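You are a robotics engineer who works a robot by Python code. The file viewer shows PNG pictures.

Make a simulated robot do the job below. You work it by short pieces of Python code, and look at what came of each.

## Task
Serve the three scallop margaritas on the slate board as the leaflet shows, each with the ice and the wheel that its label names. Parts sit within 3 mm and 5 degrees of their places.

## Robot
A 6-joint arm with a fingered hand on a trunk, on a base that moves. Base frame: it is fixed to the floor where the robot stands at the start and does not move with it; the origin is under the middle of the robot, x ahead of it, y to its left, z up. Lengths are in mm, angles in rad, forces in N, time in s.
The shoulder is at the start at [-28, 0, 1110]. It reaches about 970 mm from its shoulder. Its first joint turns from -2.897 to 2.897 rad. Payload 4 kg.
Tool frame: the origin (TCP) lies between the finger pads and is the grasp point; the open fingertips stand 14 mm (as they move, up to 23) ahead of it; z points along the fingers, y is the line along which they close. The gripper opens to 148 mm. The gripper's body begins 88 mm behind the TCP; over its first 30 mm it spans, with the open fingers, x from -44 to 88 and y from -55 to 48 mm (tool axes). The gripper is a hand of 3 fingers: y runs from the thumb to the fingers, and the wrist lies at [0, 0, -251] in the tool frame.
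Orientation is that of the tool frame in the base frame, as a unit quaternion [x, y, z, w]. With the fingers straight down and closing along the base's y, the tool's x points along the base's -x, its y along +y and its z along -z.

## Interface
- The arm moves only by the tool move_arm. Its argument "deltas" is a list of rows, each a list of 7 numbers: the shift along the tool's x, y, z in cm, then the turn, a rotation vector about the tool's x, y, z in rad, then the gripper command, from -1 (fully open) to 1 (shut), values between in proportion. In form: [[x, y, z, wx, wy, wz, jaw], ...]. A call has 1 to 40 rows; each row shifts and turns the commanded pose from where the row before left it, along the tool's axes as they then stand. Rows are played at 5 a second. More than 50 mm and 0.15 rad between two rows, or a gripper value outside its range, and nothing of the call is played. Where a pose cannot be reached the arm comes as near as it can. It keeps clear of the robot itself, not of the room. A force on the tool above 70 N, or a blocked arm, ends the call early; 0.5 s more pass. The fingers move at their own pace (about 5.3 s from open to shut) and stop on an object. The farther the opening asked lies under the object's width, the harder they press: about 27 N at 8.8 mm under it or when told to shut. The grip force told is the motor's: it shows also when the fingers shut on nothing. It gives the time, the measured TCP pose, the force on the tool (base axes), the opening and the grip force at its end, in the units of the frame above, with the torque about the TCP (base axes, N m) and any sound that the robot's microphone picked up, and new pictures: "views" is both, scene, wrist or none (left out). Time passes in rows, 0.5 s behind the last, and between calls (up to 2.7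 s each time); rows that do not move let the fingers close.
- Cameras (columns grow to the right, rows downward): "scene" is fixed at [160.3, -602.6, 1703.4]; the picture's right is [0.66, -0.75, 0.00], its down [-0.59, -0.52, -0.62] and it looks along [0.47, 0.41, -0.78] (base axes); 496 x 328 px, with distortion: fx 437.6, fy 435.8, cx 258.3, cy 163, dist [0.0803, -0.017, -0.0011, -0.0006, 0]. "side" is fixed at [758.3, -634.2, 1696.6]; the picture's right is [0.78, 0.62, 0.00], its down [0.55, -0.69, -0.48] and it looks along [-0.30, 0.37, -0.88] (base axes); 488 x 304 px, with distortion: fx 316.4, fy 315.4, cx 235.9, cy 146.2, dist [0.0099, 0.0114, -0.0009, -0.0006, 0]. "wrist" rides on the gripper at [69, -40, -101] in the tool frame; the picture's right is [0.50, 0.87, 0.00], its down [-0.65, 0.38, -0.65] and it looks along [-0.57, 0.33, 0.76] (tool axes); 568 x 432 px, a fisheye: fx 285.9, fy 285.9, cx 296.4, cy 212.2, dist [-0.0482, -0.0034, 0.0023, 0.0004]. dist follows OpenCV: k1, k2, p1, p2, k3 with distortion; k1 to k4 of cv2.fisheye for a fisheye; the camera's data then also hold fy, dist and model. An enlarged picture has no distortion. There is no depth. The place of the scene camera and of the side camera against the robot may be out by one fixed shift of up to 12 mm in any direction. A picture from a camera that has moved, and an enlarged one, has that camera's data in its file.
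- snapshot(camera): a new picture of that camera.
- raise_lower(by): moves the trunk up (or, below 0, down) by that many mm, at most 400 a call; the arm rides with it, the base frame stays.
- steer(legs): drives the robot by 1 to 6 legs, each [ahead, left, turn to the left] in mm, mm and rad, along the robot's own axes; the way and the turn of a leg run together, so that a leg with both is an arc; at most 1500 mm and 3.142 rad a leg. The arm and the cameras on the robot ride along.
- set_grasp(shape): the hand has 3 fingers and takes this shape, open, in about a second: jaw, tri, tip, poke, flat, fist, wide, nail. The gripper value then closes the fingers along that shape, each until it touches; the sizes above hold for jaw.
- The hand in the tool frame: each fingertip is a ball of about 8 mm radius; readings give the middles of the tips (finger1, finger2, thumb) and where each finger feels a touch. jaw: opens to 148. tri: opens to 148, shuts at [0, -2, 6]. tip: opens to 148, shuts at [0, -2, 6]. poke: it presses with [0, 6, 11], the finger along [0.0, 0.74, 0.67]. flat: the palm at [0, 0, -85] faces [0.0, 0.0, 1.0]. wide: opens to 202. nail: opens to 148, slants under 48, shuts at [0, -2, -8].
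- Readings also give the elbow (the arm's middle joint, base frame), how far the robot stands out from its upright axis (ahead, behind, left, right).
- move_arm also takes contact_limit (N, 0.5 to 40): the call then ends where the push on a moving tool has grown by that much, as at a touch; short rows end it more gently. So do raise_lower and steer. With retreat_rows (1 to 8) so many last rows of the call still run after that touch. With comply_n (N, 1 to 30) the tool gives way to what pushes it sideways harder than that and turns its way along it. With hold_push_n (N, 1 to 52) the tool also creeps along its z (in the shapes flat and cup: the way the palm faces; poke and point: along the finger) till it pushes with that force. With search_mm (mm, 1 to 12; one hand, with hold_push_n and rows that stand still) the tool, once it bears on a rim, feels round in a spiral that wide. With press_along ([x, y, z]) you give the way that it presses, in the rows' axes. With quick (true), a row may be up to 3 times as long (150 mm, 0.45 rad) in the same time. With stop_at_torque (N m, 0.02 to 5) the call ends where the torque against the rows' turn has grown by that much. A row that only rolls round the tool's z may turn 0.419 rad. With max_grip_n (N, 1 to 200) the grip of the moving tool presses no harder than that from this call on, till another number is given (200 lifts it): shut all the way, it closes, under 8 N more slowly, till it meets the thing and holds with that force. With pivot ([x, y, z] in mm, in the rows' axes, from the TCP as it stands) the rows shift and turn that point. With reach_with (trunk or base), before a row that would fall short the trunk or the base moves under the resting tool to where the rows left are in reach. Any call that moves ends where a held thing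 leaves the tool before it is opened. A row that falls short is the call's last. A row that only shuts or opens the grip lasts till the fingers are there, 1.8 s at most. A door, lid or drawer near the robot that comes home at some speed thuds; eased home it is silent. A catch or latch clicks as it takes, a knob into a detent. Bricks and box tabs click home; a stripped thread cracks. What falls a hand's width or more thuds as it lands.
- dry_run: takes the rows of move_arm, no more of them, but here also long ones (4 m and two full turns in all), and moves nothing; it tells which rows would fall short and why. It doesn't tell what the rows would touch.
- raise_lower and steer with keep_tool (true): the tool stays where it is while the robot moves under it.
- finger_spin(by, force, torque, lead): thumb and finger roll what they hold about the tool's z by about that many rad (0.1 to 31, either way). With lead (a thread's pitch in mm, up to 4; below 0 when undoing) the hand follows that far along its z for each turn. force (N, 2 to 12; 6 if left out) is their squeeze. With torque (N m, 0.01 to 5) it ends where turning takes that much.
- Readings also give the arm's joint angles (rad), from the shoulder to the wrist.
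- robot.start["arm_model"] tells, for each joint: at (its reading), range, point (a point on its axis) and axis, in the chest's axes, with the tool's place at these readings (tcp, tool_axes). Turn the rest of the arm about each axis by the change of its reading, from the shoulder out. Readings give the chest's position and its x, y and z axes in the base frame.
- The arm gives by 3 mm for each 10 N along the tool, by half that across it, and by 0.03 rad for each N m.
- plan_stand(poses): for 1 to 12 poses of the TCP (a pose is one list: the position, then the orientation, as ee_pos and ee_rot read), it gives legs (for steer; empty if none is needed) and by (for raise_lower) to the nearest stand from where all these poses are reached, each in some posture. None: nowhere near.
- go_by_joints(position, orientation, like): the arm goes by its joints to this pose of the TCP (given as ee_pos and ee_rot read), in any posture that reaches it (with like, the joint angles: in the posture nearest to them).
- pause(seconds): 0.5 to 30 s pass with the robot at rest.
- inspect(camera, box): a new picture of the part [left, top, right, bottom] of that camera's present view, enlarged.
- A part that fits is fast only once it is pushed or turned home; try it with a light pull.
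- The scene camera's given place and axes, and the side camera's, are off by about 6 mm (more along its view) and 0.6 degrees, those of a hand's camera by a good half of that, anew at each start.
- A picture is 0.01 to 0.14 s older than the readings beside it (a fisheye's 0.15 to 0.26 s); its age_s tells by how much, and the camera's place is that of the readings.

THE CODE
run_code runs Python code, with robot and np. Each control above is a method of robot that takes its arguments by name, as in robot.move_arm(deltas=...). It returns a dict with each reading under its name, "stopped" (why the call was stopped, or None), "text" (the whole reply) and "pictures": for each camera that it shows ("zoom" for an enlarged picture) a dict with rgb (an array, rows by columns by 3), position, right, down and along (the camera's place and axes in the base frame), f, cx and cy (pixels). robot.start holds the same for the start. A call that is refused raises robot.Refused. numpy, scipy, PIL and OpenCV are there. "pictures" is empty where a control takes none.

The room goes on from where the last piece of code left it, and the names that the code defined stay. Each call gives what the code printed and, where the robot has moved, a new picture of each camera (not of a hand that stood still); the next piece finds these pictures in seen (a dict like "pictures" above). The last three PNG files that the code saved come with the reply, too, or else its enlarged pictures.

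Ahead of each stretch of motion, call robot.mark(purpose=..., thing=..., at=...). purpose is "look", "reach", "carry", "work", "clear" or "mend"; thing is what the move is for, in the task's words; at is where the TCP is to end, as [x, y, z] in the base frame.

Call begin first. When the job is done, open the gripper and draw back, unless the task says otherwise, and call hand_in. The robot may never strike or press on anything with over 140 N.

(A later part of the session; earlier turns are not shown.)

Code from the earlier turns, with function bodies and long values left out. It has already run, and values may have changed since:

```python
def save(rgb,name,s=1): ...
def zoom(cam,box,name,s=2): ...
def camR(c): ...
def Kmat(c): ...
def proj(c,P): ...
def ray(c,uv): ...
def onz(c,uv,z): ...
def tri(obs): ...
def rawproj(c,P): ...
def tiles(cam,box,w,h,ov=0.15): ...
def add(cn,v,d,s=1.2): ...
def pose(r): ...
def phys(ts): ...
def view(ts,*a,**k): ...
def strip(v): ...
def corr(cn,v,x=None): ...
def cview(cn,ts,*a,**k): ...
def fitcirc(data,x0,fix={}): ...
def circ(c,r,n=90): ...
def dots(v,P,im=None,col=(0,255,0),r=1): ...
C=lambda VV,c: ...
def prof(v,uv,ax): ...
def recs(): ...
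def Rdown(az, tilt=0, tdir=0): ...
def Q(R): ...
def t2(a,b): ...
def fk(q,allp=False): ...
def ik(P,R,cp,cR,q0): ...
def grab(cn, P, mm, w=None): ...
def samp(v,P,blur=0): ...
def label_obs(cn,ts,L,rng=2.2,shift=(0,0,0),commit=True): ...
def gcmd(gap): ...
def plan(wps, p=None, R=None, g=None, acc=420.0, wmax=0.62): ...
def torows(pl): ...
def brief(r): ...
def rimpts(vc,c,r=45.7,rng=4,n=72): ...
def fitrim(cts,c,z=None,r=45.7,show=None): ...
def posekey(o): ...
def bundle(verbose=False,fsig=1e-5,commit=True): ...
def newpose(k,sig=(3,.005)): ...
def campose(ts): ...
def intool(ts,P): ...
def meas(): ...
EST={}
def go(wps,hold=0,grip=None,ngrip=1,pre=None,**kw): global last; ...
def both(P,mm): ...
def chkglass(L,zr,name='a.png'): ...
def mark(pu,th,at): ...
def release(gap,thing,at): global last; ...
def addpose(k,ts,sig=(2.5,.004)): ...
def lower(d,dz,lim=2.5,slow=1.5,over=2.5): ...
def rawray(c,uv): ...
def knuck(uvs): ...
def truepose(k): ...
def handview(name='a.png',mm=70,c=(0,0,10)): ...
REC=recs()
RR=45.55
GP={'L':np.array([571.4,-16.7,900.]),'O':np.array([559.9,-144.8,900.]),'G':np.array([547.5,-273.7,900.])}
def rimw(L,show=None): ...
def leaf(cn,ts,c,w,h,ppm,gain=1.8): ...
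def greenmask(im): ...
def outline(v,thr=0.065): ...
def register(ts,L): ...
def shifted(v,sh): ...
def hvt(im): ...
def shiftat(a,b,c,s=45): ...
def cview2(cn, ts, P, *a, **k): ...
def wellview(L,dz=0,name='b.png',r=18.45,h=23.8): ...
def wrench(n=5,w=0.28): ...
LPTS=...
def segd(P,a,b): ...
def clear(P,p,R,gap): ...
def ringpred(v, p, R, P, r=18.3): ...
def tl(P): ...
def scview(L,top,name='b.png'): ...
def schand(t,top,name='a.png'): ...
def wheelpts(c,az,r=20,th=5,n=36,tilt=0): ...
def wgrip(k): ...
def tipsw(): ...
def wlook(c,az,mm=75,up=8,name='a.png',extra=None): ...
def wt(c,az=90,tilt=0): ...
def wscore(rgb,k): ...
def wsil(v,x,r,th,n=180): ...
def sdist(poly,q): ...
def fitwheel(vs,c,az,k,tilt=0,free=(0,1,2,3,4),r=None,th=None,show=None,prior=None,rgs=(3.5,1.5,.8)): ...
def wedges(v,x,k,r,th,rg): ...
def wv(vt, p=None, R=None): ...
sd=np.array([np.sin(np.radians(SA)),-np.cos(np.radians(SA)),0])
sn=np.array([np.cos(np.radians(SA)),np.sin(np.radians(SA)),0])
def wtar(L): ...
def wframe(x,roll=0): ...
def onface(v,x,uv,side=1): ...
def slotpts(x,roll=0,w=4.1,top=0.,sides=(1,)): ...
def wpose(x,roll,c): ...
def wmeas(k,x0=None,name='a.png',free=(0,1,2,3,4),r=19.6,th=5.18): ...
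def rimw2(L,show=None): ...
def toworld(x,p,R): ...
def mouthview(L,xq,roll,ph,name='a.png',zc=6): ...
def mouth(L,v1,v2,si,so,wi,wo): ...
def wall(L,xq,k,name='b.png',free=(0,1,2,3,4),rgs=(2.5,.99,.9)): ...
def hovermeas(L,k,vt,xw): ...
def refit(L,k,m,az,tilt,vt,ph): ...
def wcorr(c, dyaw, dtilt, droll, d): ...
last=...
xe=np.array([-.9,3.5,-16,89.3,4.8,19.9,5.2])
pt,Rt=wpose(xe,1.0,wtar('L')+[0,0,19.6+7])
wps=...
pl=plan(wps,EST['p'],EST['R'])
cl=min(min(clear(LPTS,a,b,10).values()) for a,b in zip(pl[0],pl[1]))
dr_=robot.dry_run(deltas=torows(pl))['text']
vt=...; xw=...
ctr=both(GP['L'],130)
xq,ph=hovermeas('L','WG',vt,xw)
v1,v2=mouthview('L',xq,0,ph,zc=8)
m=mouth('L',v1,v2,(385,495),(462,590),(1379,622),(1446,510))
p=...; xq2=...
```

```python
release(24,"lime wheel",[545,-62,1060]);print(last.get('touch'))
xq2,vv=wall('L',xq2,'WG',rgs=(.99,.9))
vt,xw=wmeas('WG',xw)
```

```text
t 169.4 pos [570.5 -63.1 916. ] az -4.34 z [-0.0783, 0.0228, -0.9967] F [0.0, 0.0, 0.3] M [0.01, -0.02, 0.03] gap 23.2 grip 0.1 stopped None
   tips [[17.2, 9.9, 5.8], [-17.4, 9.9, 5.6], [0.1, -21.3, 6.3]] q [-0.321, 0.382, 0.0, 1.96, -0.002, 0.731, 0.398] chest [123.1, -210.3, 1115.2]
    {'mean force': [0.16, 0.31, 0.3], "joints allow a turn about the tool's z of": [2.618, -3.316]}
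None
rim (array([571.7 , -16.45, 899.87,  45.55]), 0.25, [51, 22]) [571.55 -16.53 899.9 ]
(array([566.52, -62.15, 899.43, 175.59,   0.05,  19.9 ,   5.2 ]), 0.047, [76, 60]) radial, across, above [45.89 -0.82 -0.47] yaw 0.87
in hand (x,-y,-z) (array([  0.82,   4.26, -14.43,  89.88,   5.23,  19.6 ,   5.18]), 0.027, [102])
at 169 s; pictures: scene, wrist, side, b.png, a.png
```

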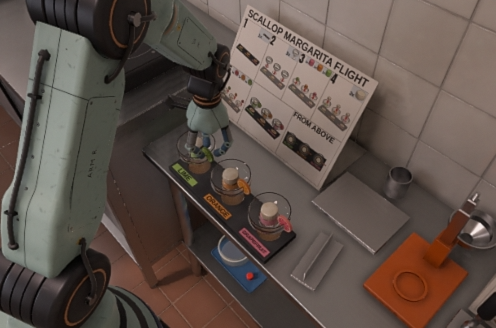

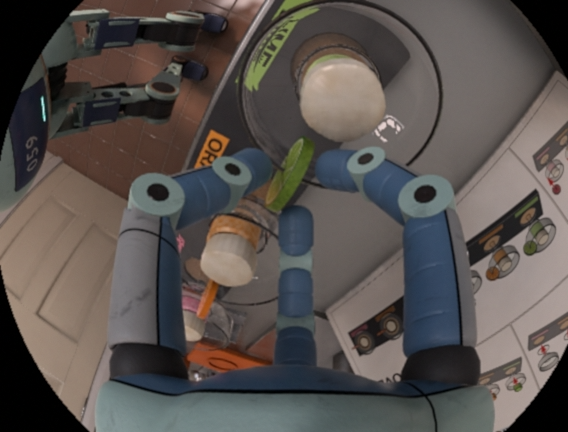

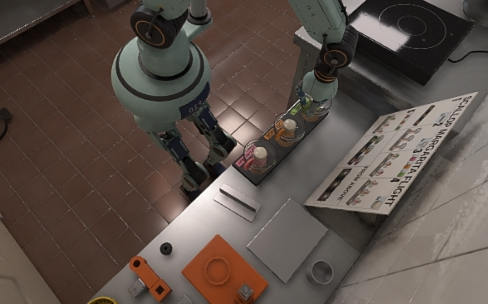

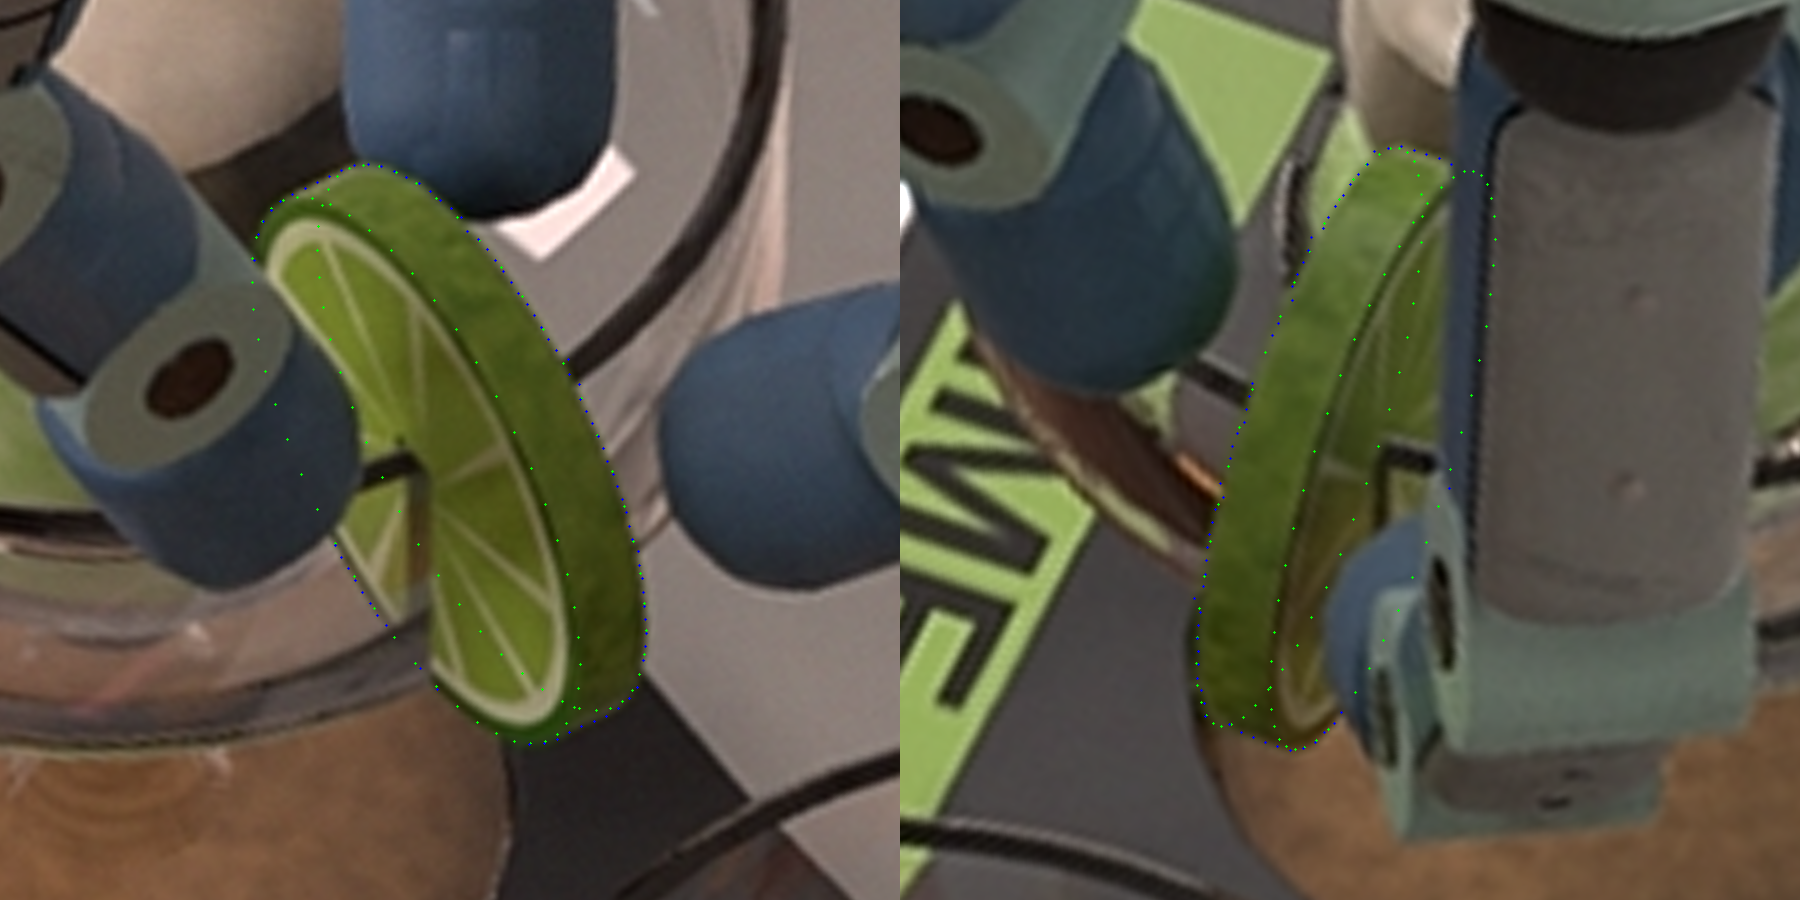

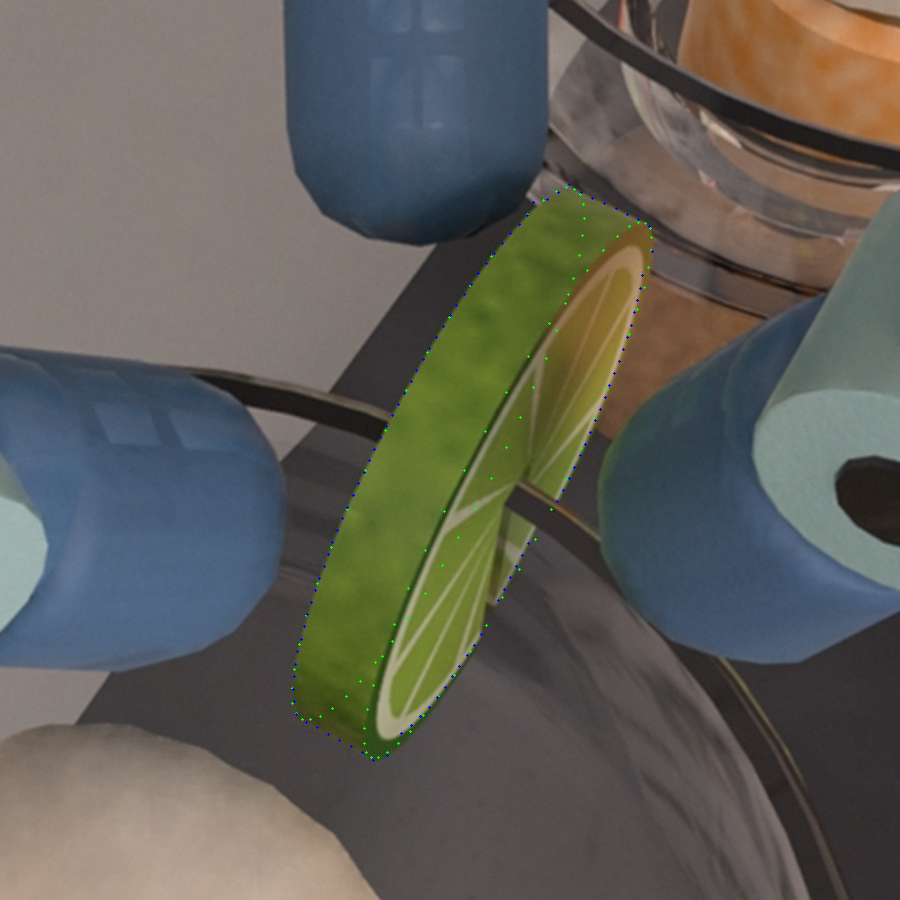

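```python
p=EST['p'].copy();pe=np.array([545,-62,1080.])
mark("clear","lime wheel",pe)
wps=[dict(p=p+[0,0,14],v=50,b=0),dict(p=p+[0,0,45],v=120,b=15),dict(p=pe,R=Rdown(-5),g=-1,v=110)]
pl=plan(wps,EST['p'],EST['R']);dr_=robot.dry_run(deltas=torows(pl))['text'];print(dr_[:100],clear(LPTS,pe,Rdown(-5),148))
if dr_.startswith('every row'): go(wps,hold=2)
```

```text
every row is in reach
fingertips at the last pose, as now bent (base frame): [[556.0, -46.0, 1074.0] {'f1': 324.4, 'f1L': 331.6, 'f2': 263.5, 'f2L': 259.0, 'th': 374.6, 'thL': 393.6, 'box': 318.0, 'cyl': 328.8, 'wrist': 365.9, 'cam': 414.9}
t 172.3 pos [ 546.6  -62.8 1079.7] az -4.94 z [-0.0029, -0.0027, -1.0] F [-0.5, -1.4, -0.4] M [-0.01, 0.01, 0.0] gap 146.2 grip 0.0 stopped None
   tips [[71.1, 40.7, 4.7], [-71.0, 40.5, 6.0], [0.9, -82.0, 5.5]] q [-0.393, 0.038, 0.0, 1.925, -0.068, 1.047, 0.51] chest [123.1, -210.3, 1115.2]
    {'mean force': [0.2, -0.11, 0.34], "joints allow a turn about the tool's z of": [2.443, -3.491]}
   rows 12 err [ 0.87 -0.83  0.16] [-0.24  0.17  0.08]
at 172 s; pictures: scene, wrist, side
```

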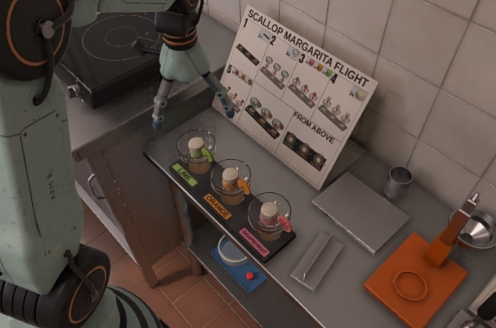

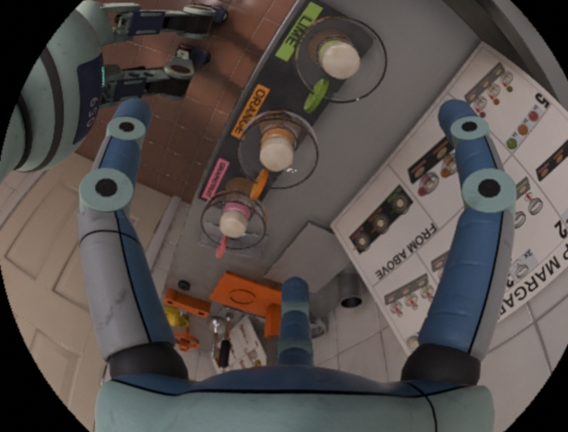

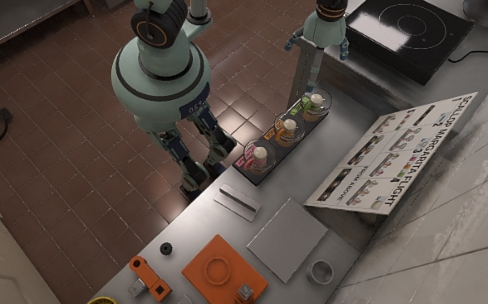

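```python
for L,k in(('L','WG'),('O','WO'),('G','WP')):
    o=fitrim(both(GP[L],130),GP[L],r=RR,z=899.9);GP[L]=o[0][:3]
    print(L,'glass vs recess',GP[L][:2]-np.array(REC[L])[:2] if isinstance(REC,dict) else REC)
    x_,_=wall(L,np.r_[wtar(L)+sd*.4-[0,0,.4],174.7,0,19.9,5.2],k,name=None,rgs=(.99,.99,.9))
c=np.array([560,-150,870.]);va=cview2('scene',grab('scene',c,420),c,330,(1300,1100),gain=1.6);save(va['rgb'],'a.png')
c=np.array([805,-120,930.]);vb=cview2('scene',tiles('scene',[205,0,385,195],82,54),c,400,(1400,1400),gain=1.5);save(vb['rgb'],'b.png')
ims=[]
for L in 'LOG':
    ims.append(np.vstack([dots(v_,circ(GP[L]+[0,0,4],18,36),dots(v_,circ(GP[L]-[0,0,17],18.45,36),col=(0,255,255)),col=(0,0,255)) for v_ in [cview2(cn,t_,GP[L]+[0,-8,-15],120,(640,600),gain=1.6) for cn,t_ in both(GP[L]-[0,0,15],170)]]))
save(np.hstack(ims),'c.png')
```

```text
L glass vs recess [0.78 0.34]
rim (array([571.69, -16.46, 899.89,  45.55]), 0.24, [67, 61]) [571.69 -16.46 899.9 ]
(array([566.44, -62.21, 899.53, 175.85,   0.03,  19.9 ,   5.2 ]), 0.077, [78, 95]) radial, across, above [46.04 -1.02 -0.37] yaw 1.13
O glass vs recess [0.56 0.65]
rim (array([ 559.7 , -145.31,  900.31,   45.55]), 0.21, [68, 67]) [ 559.74 -145.07  899.9 ]
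(array([ 555.41, -191.07,  899.52,  175.72,   -0.26,   19.9 ,    5.2 ]), 0.066, [83, 99]) radial, across, above [46.21 -0.08 -0.38] yaw 0.99
G glass vs recess [-0.65  0.29]
rim (array([ 546.81, -274.26,  900.1 ,   45.55]), 0.3, [69, 66]) [ 546.85 -274.19  899.9 ]
(array([ 542.99, -320.  ,  899.58,  173.75,   -0.26,   19.9 ,    5.2 ]), 0.045, [93, 95]) radial, across, above [45.97  0.37 -0.32] yaw -0.97
at 172 s; pictures: a.png, b.png, c.png
```

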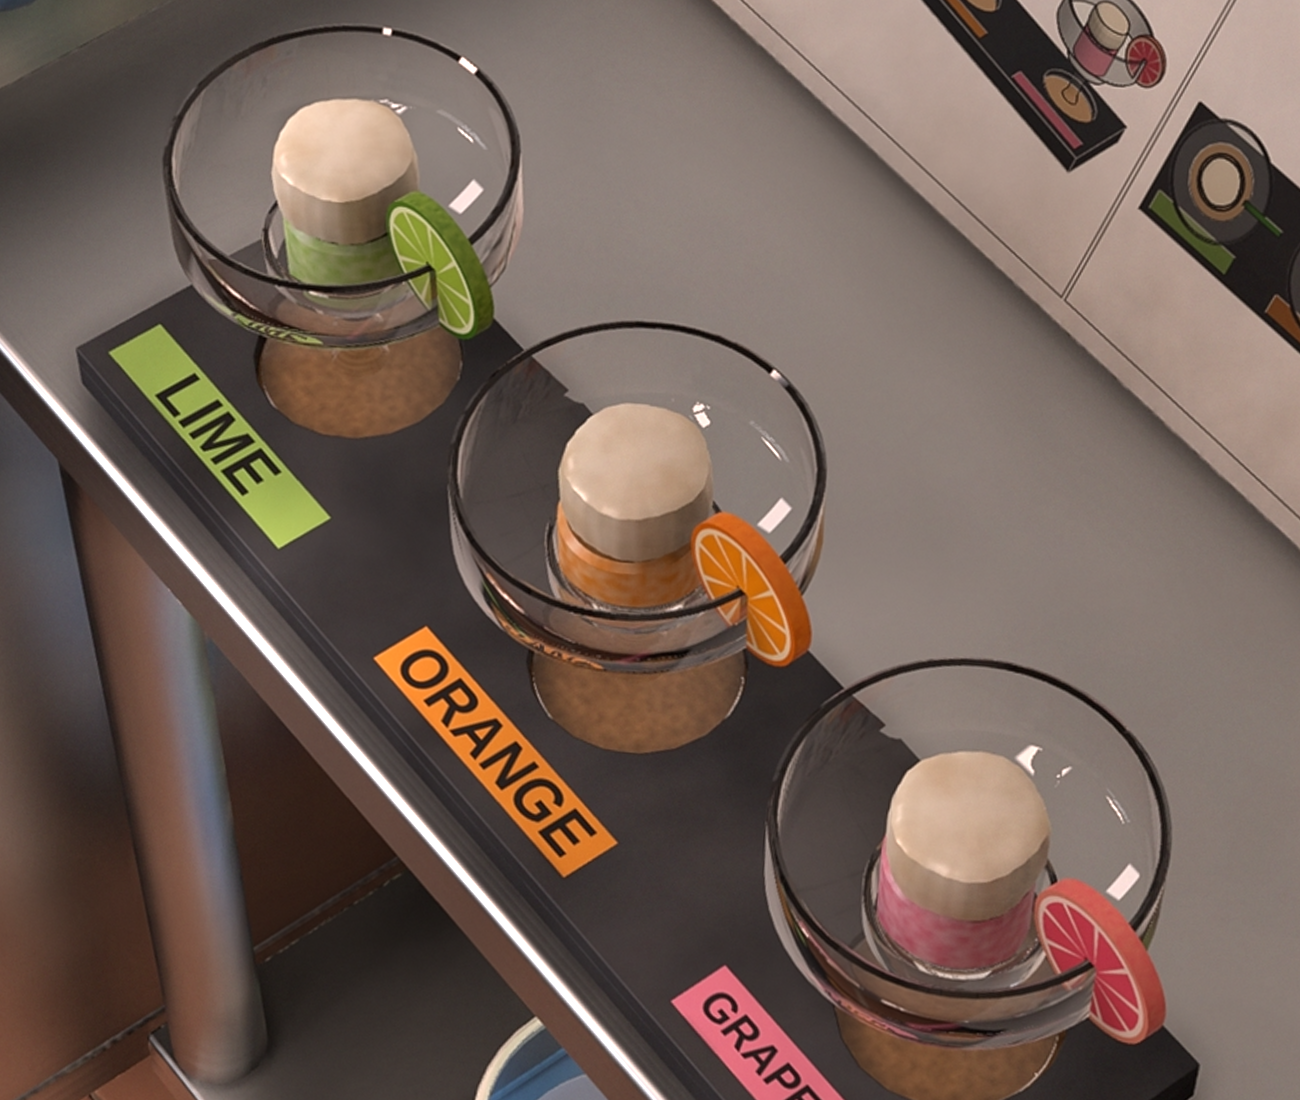

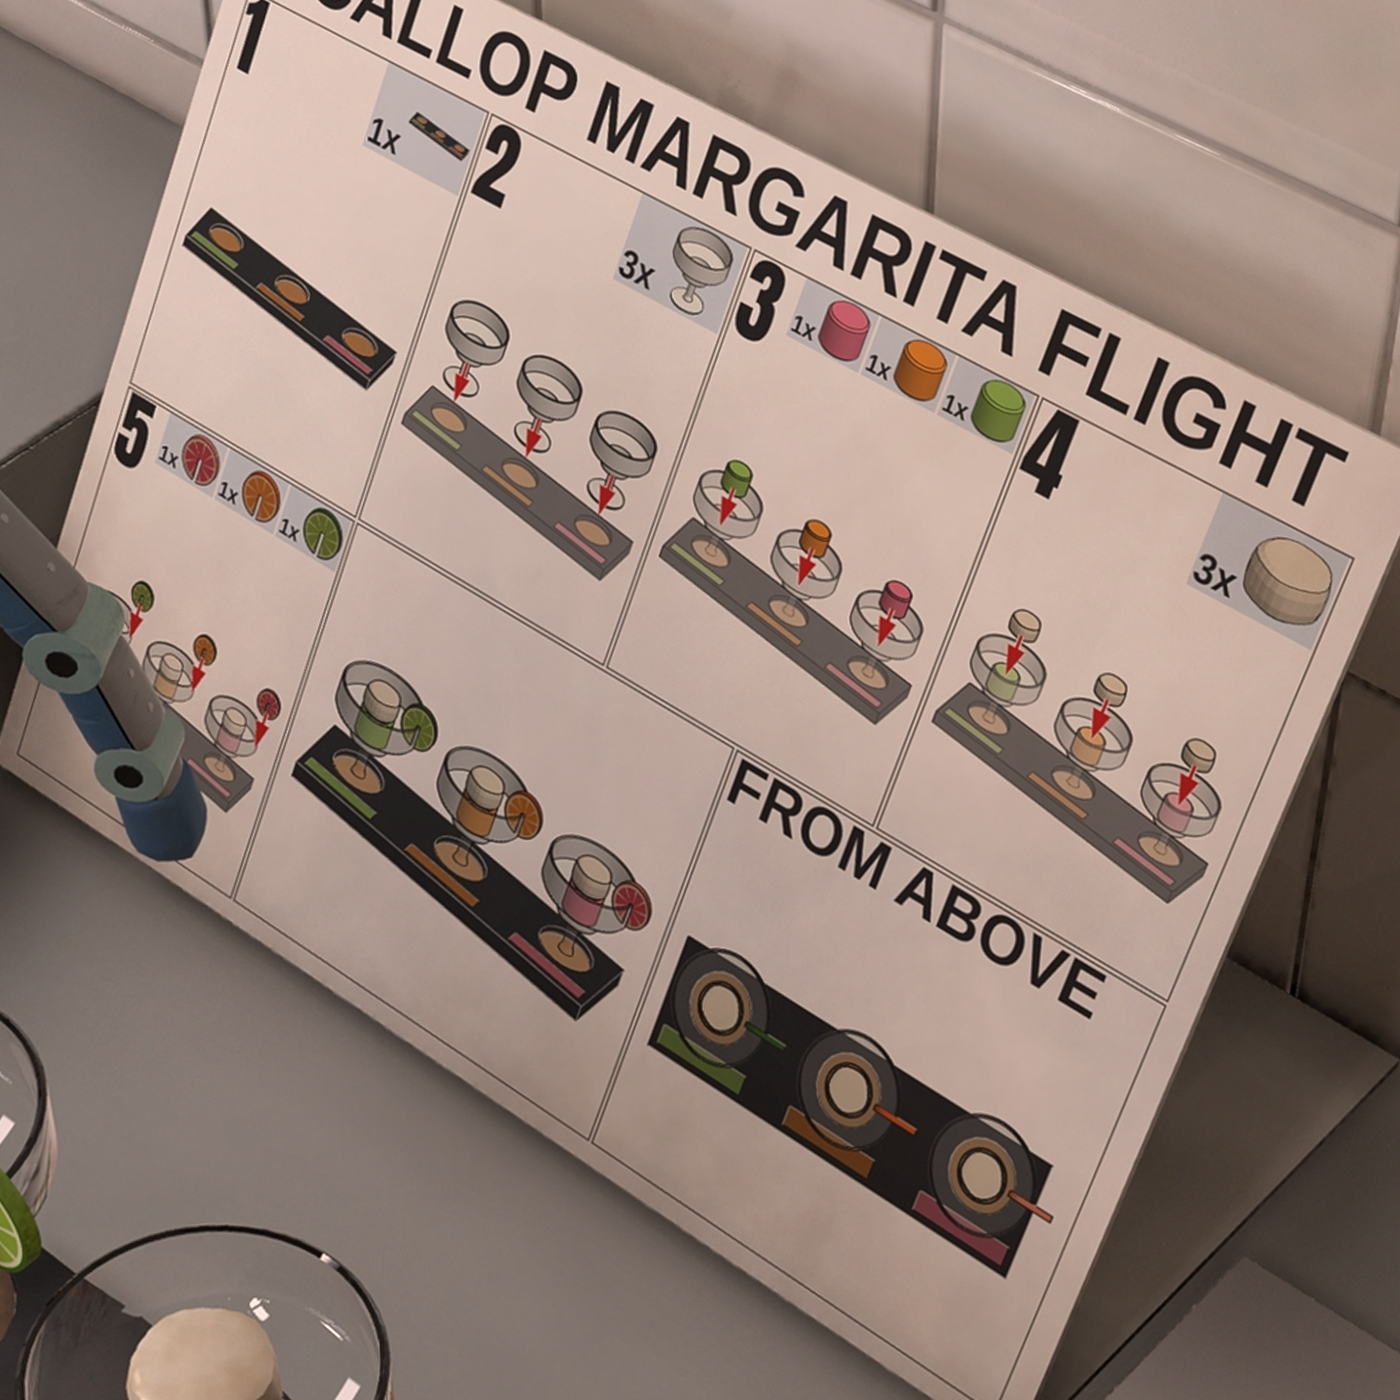

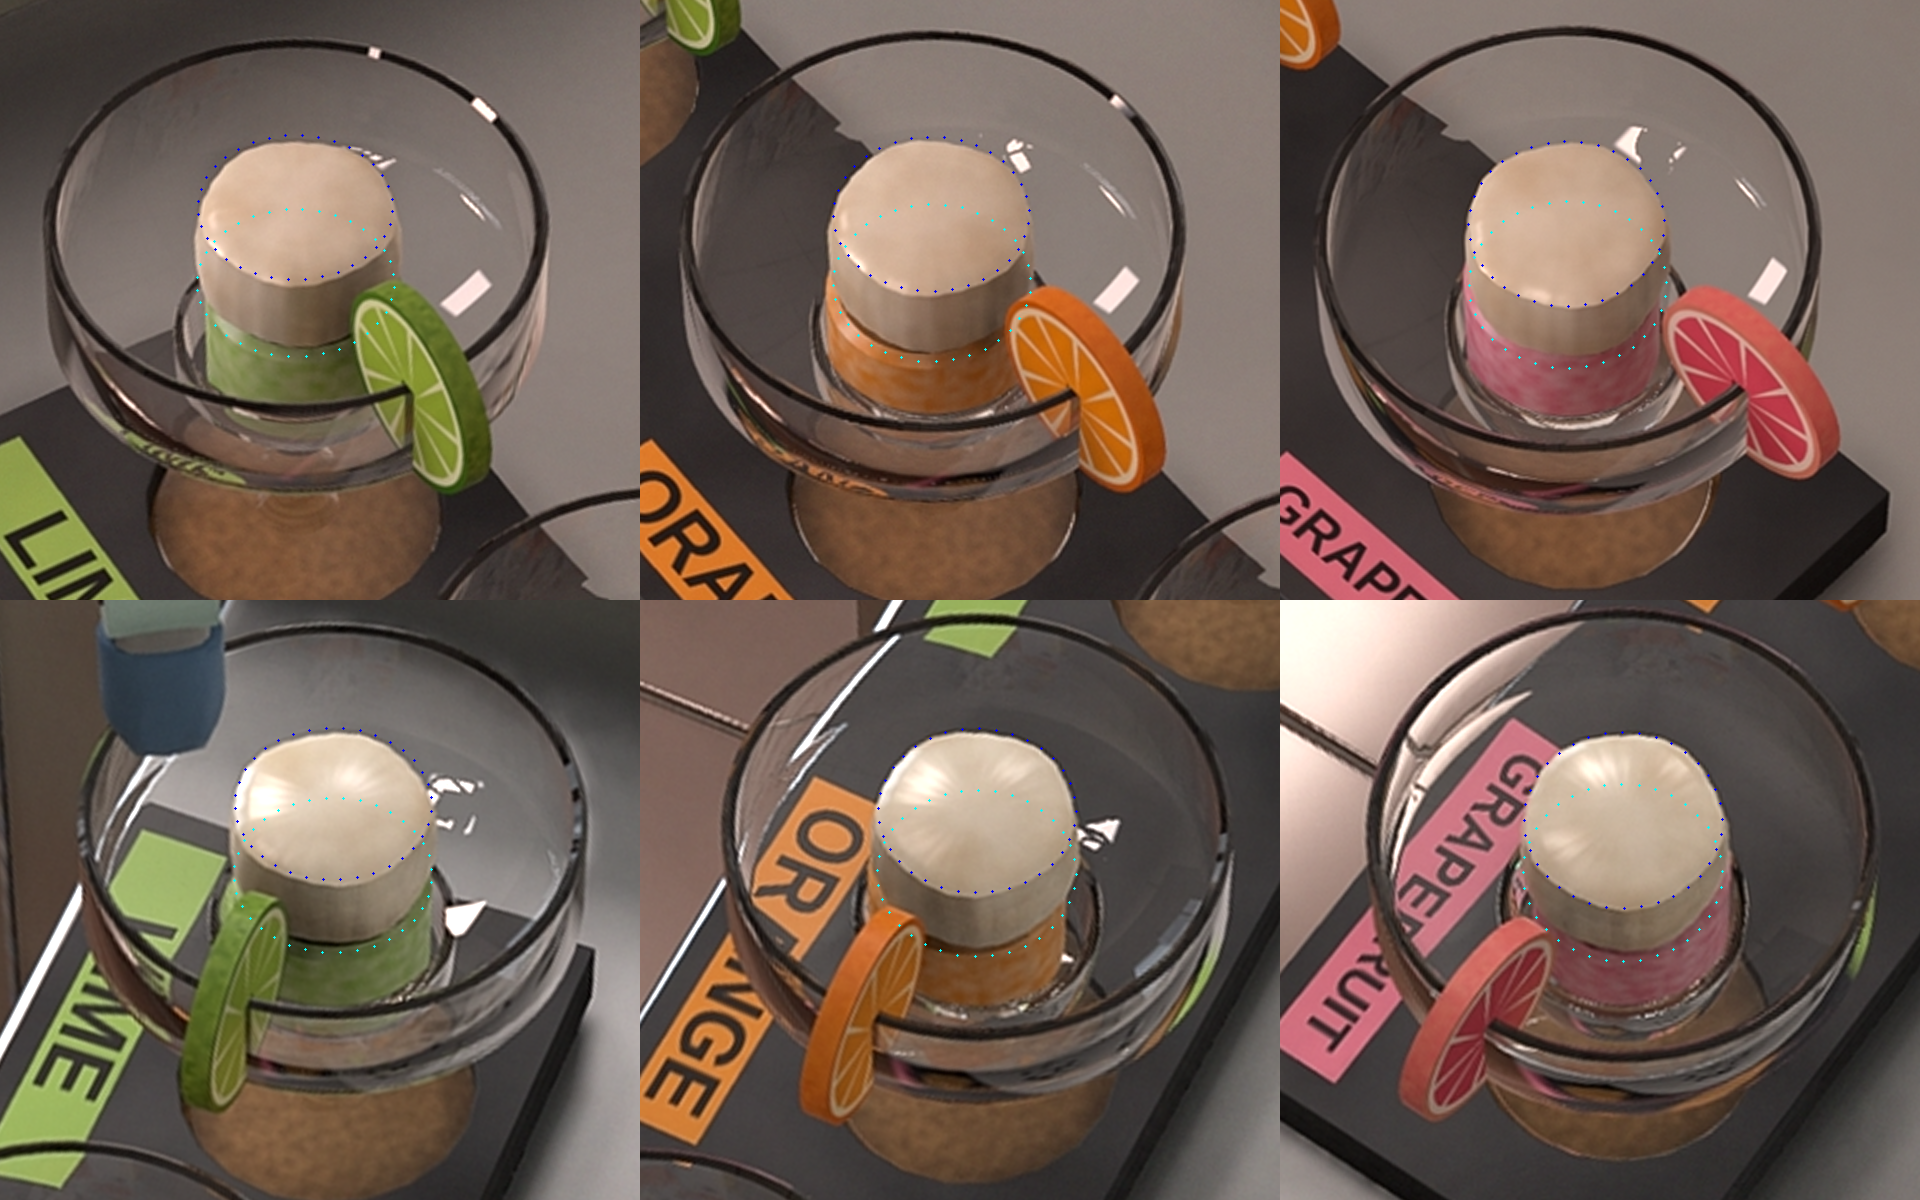

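```python
ims=[];IV={}
for L in 'LOG':
    c=np.r_[np.array(REC[L])[:2],875.]
    IV[L]=[cview2(cn,t_,c,56,(640,500),gain=1.7) for cn,t_ in both(c,80)]
    col=[]
    for v_ in IV[L]:
        d=c-v_['position'];u=np.cross(d,[0,0,1.]);u/=np.linalg.norm(u)
        col.append(dots(v_,np.array([c+s*18.45*u+[0,0,z] for s in(-1,1) for z in np.arange(-12,9,2.)]),col=(0,0,255),r=1))
        print(L,np.round(u[:2],2),round(v_['f']/np.linalg.norm(d),2))
    ims.append(np.vstack(col))
save(np.hstack(ims),'a.png')
```

```text
L [ 0.81 -0.58] 11.49
L [0.96 0.27] 11.58
O [ 0.75 -0.66] 11.5
O [0.93 0.36] 11.6
G [ 0.64 -0.77] 11.51
G [0.87 0.48] 11.62
at 172 s; pictures: a.png
```

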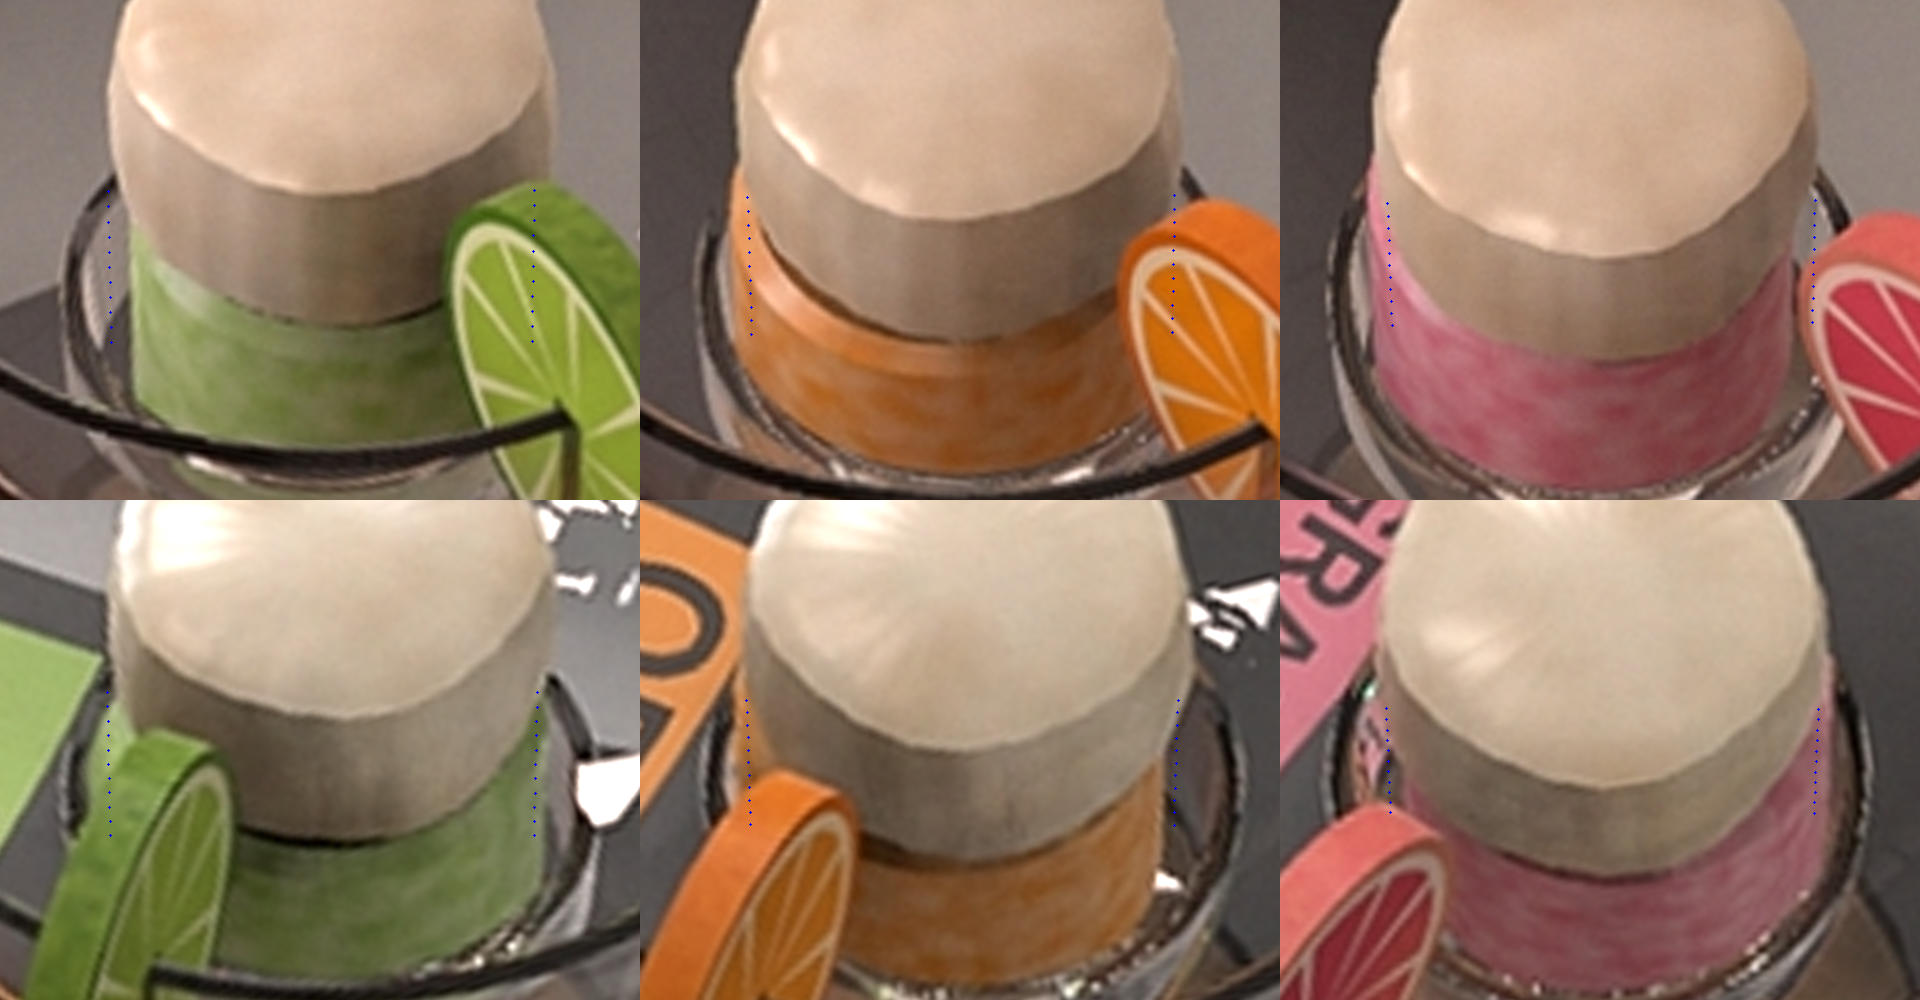

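Request:
hand_in()

```text
Handed in.
```

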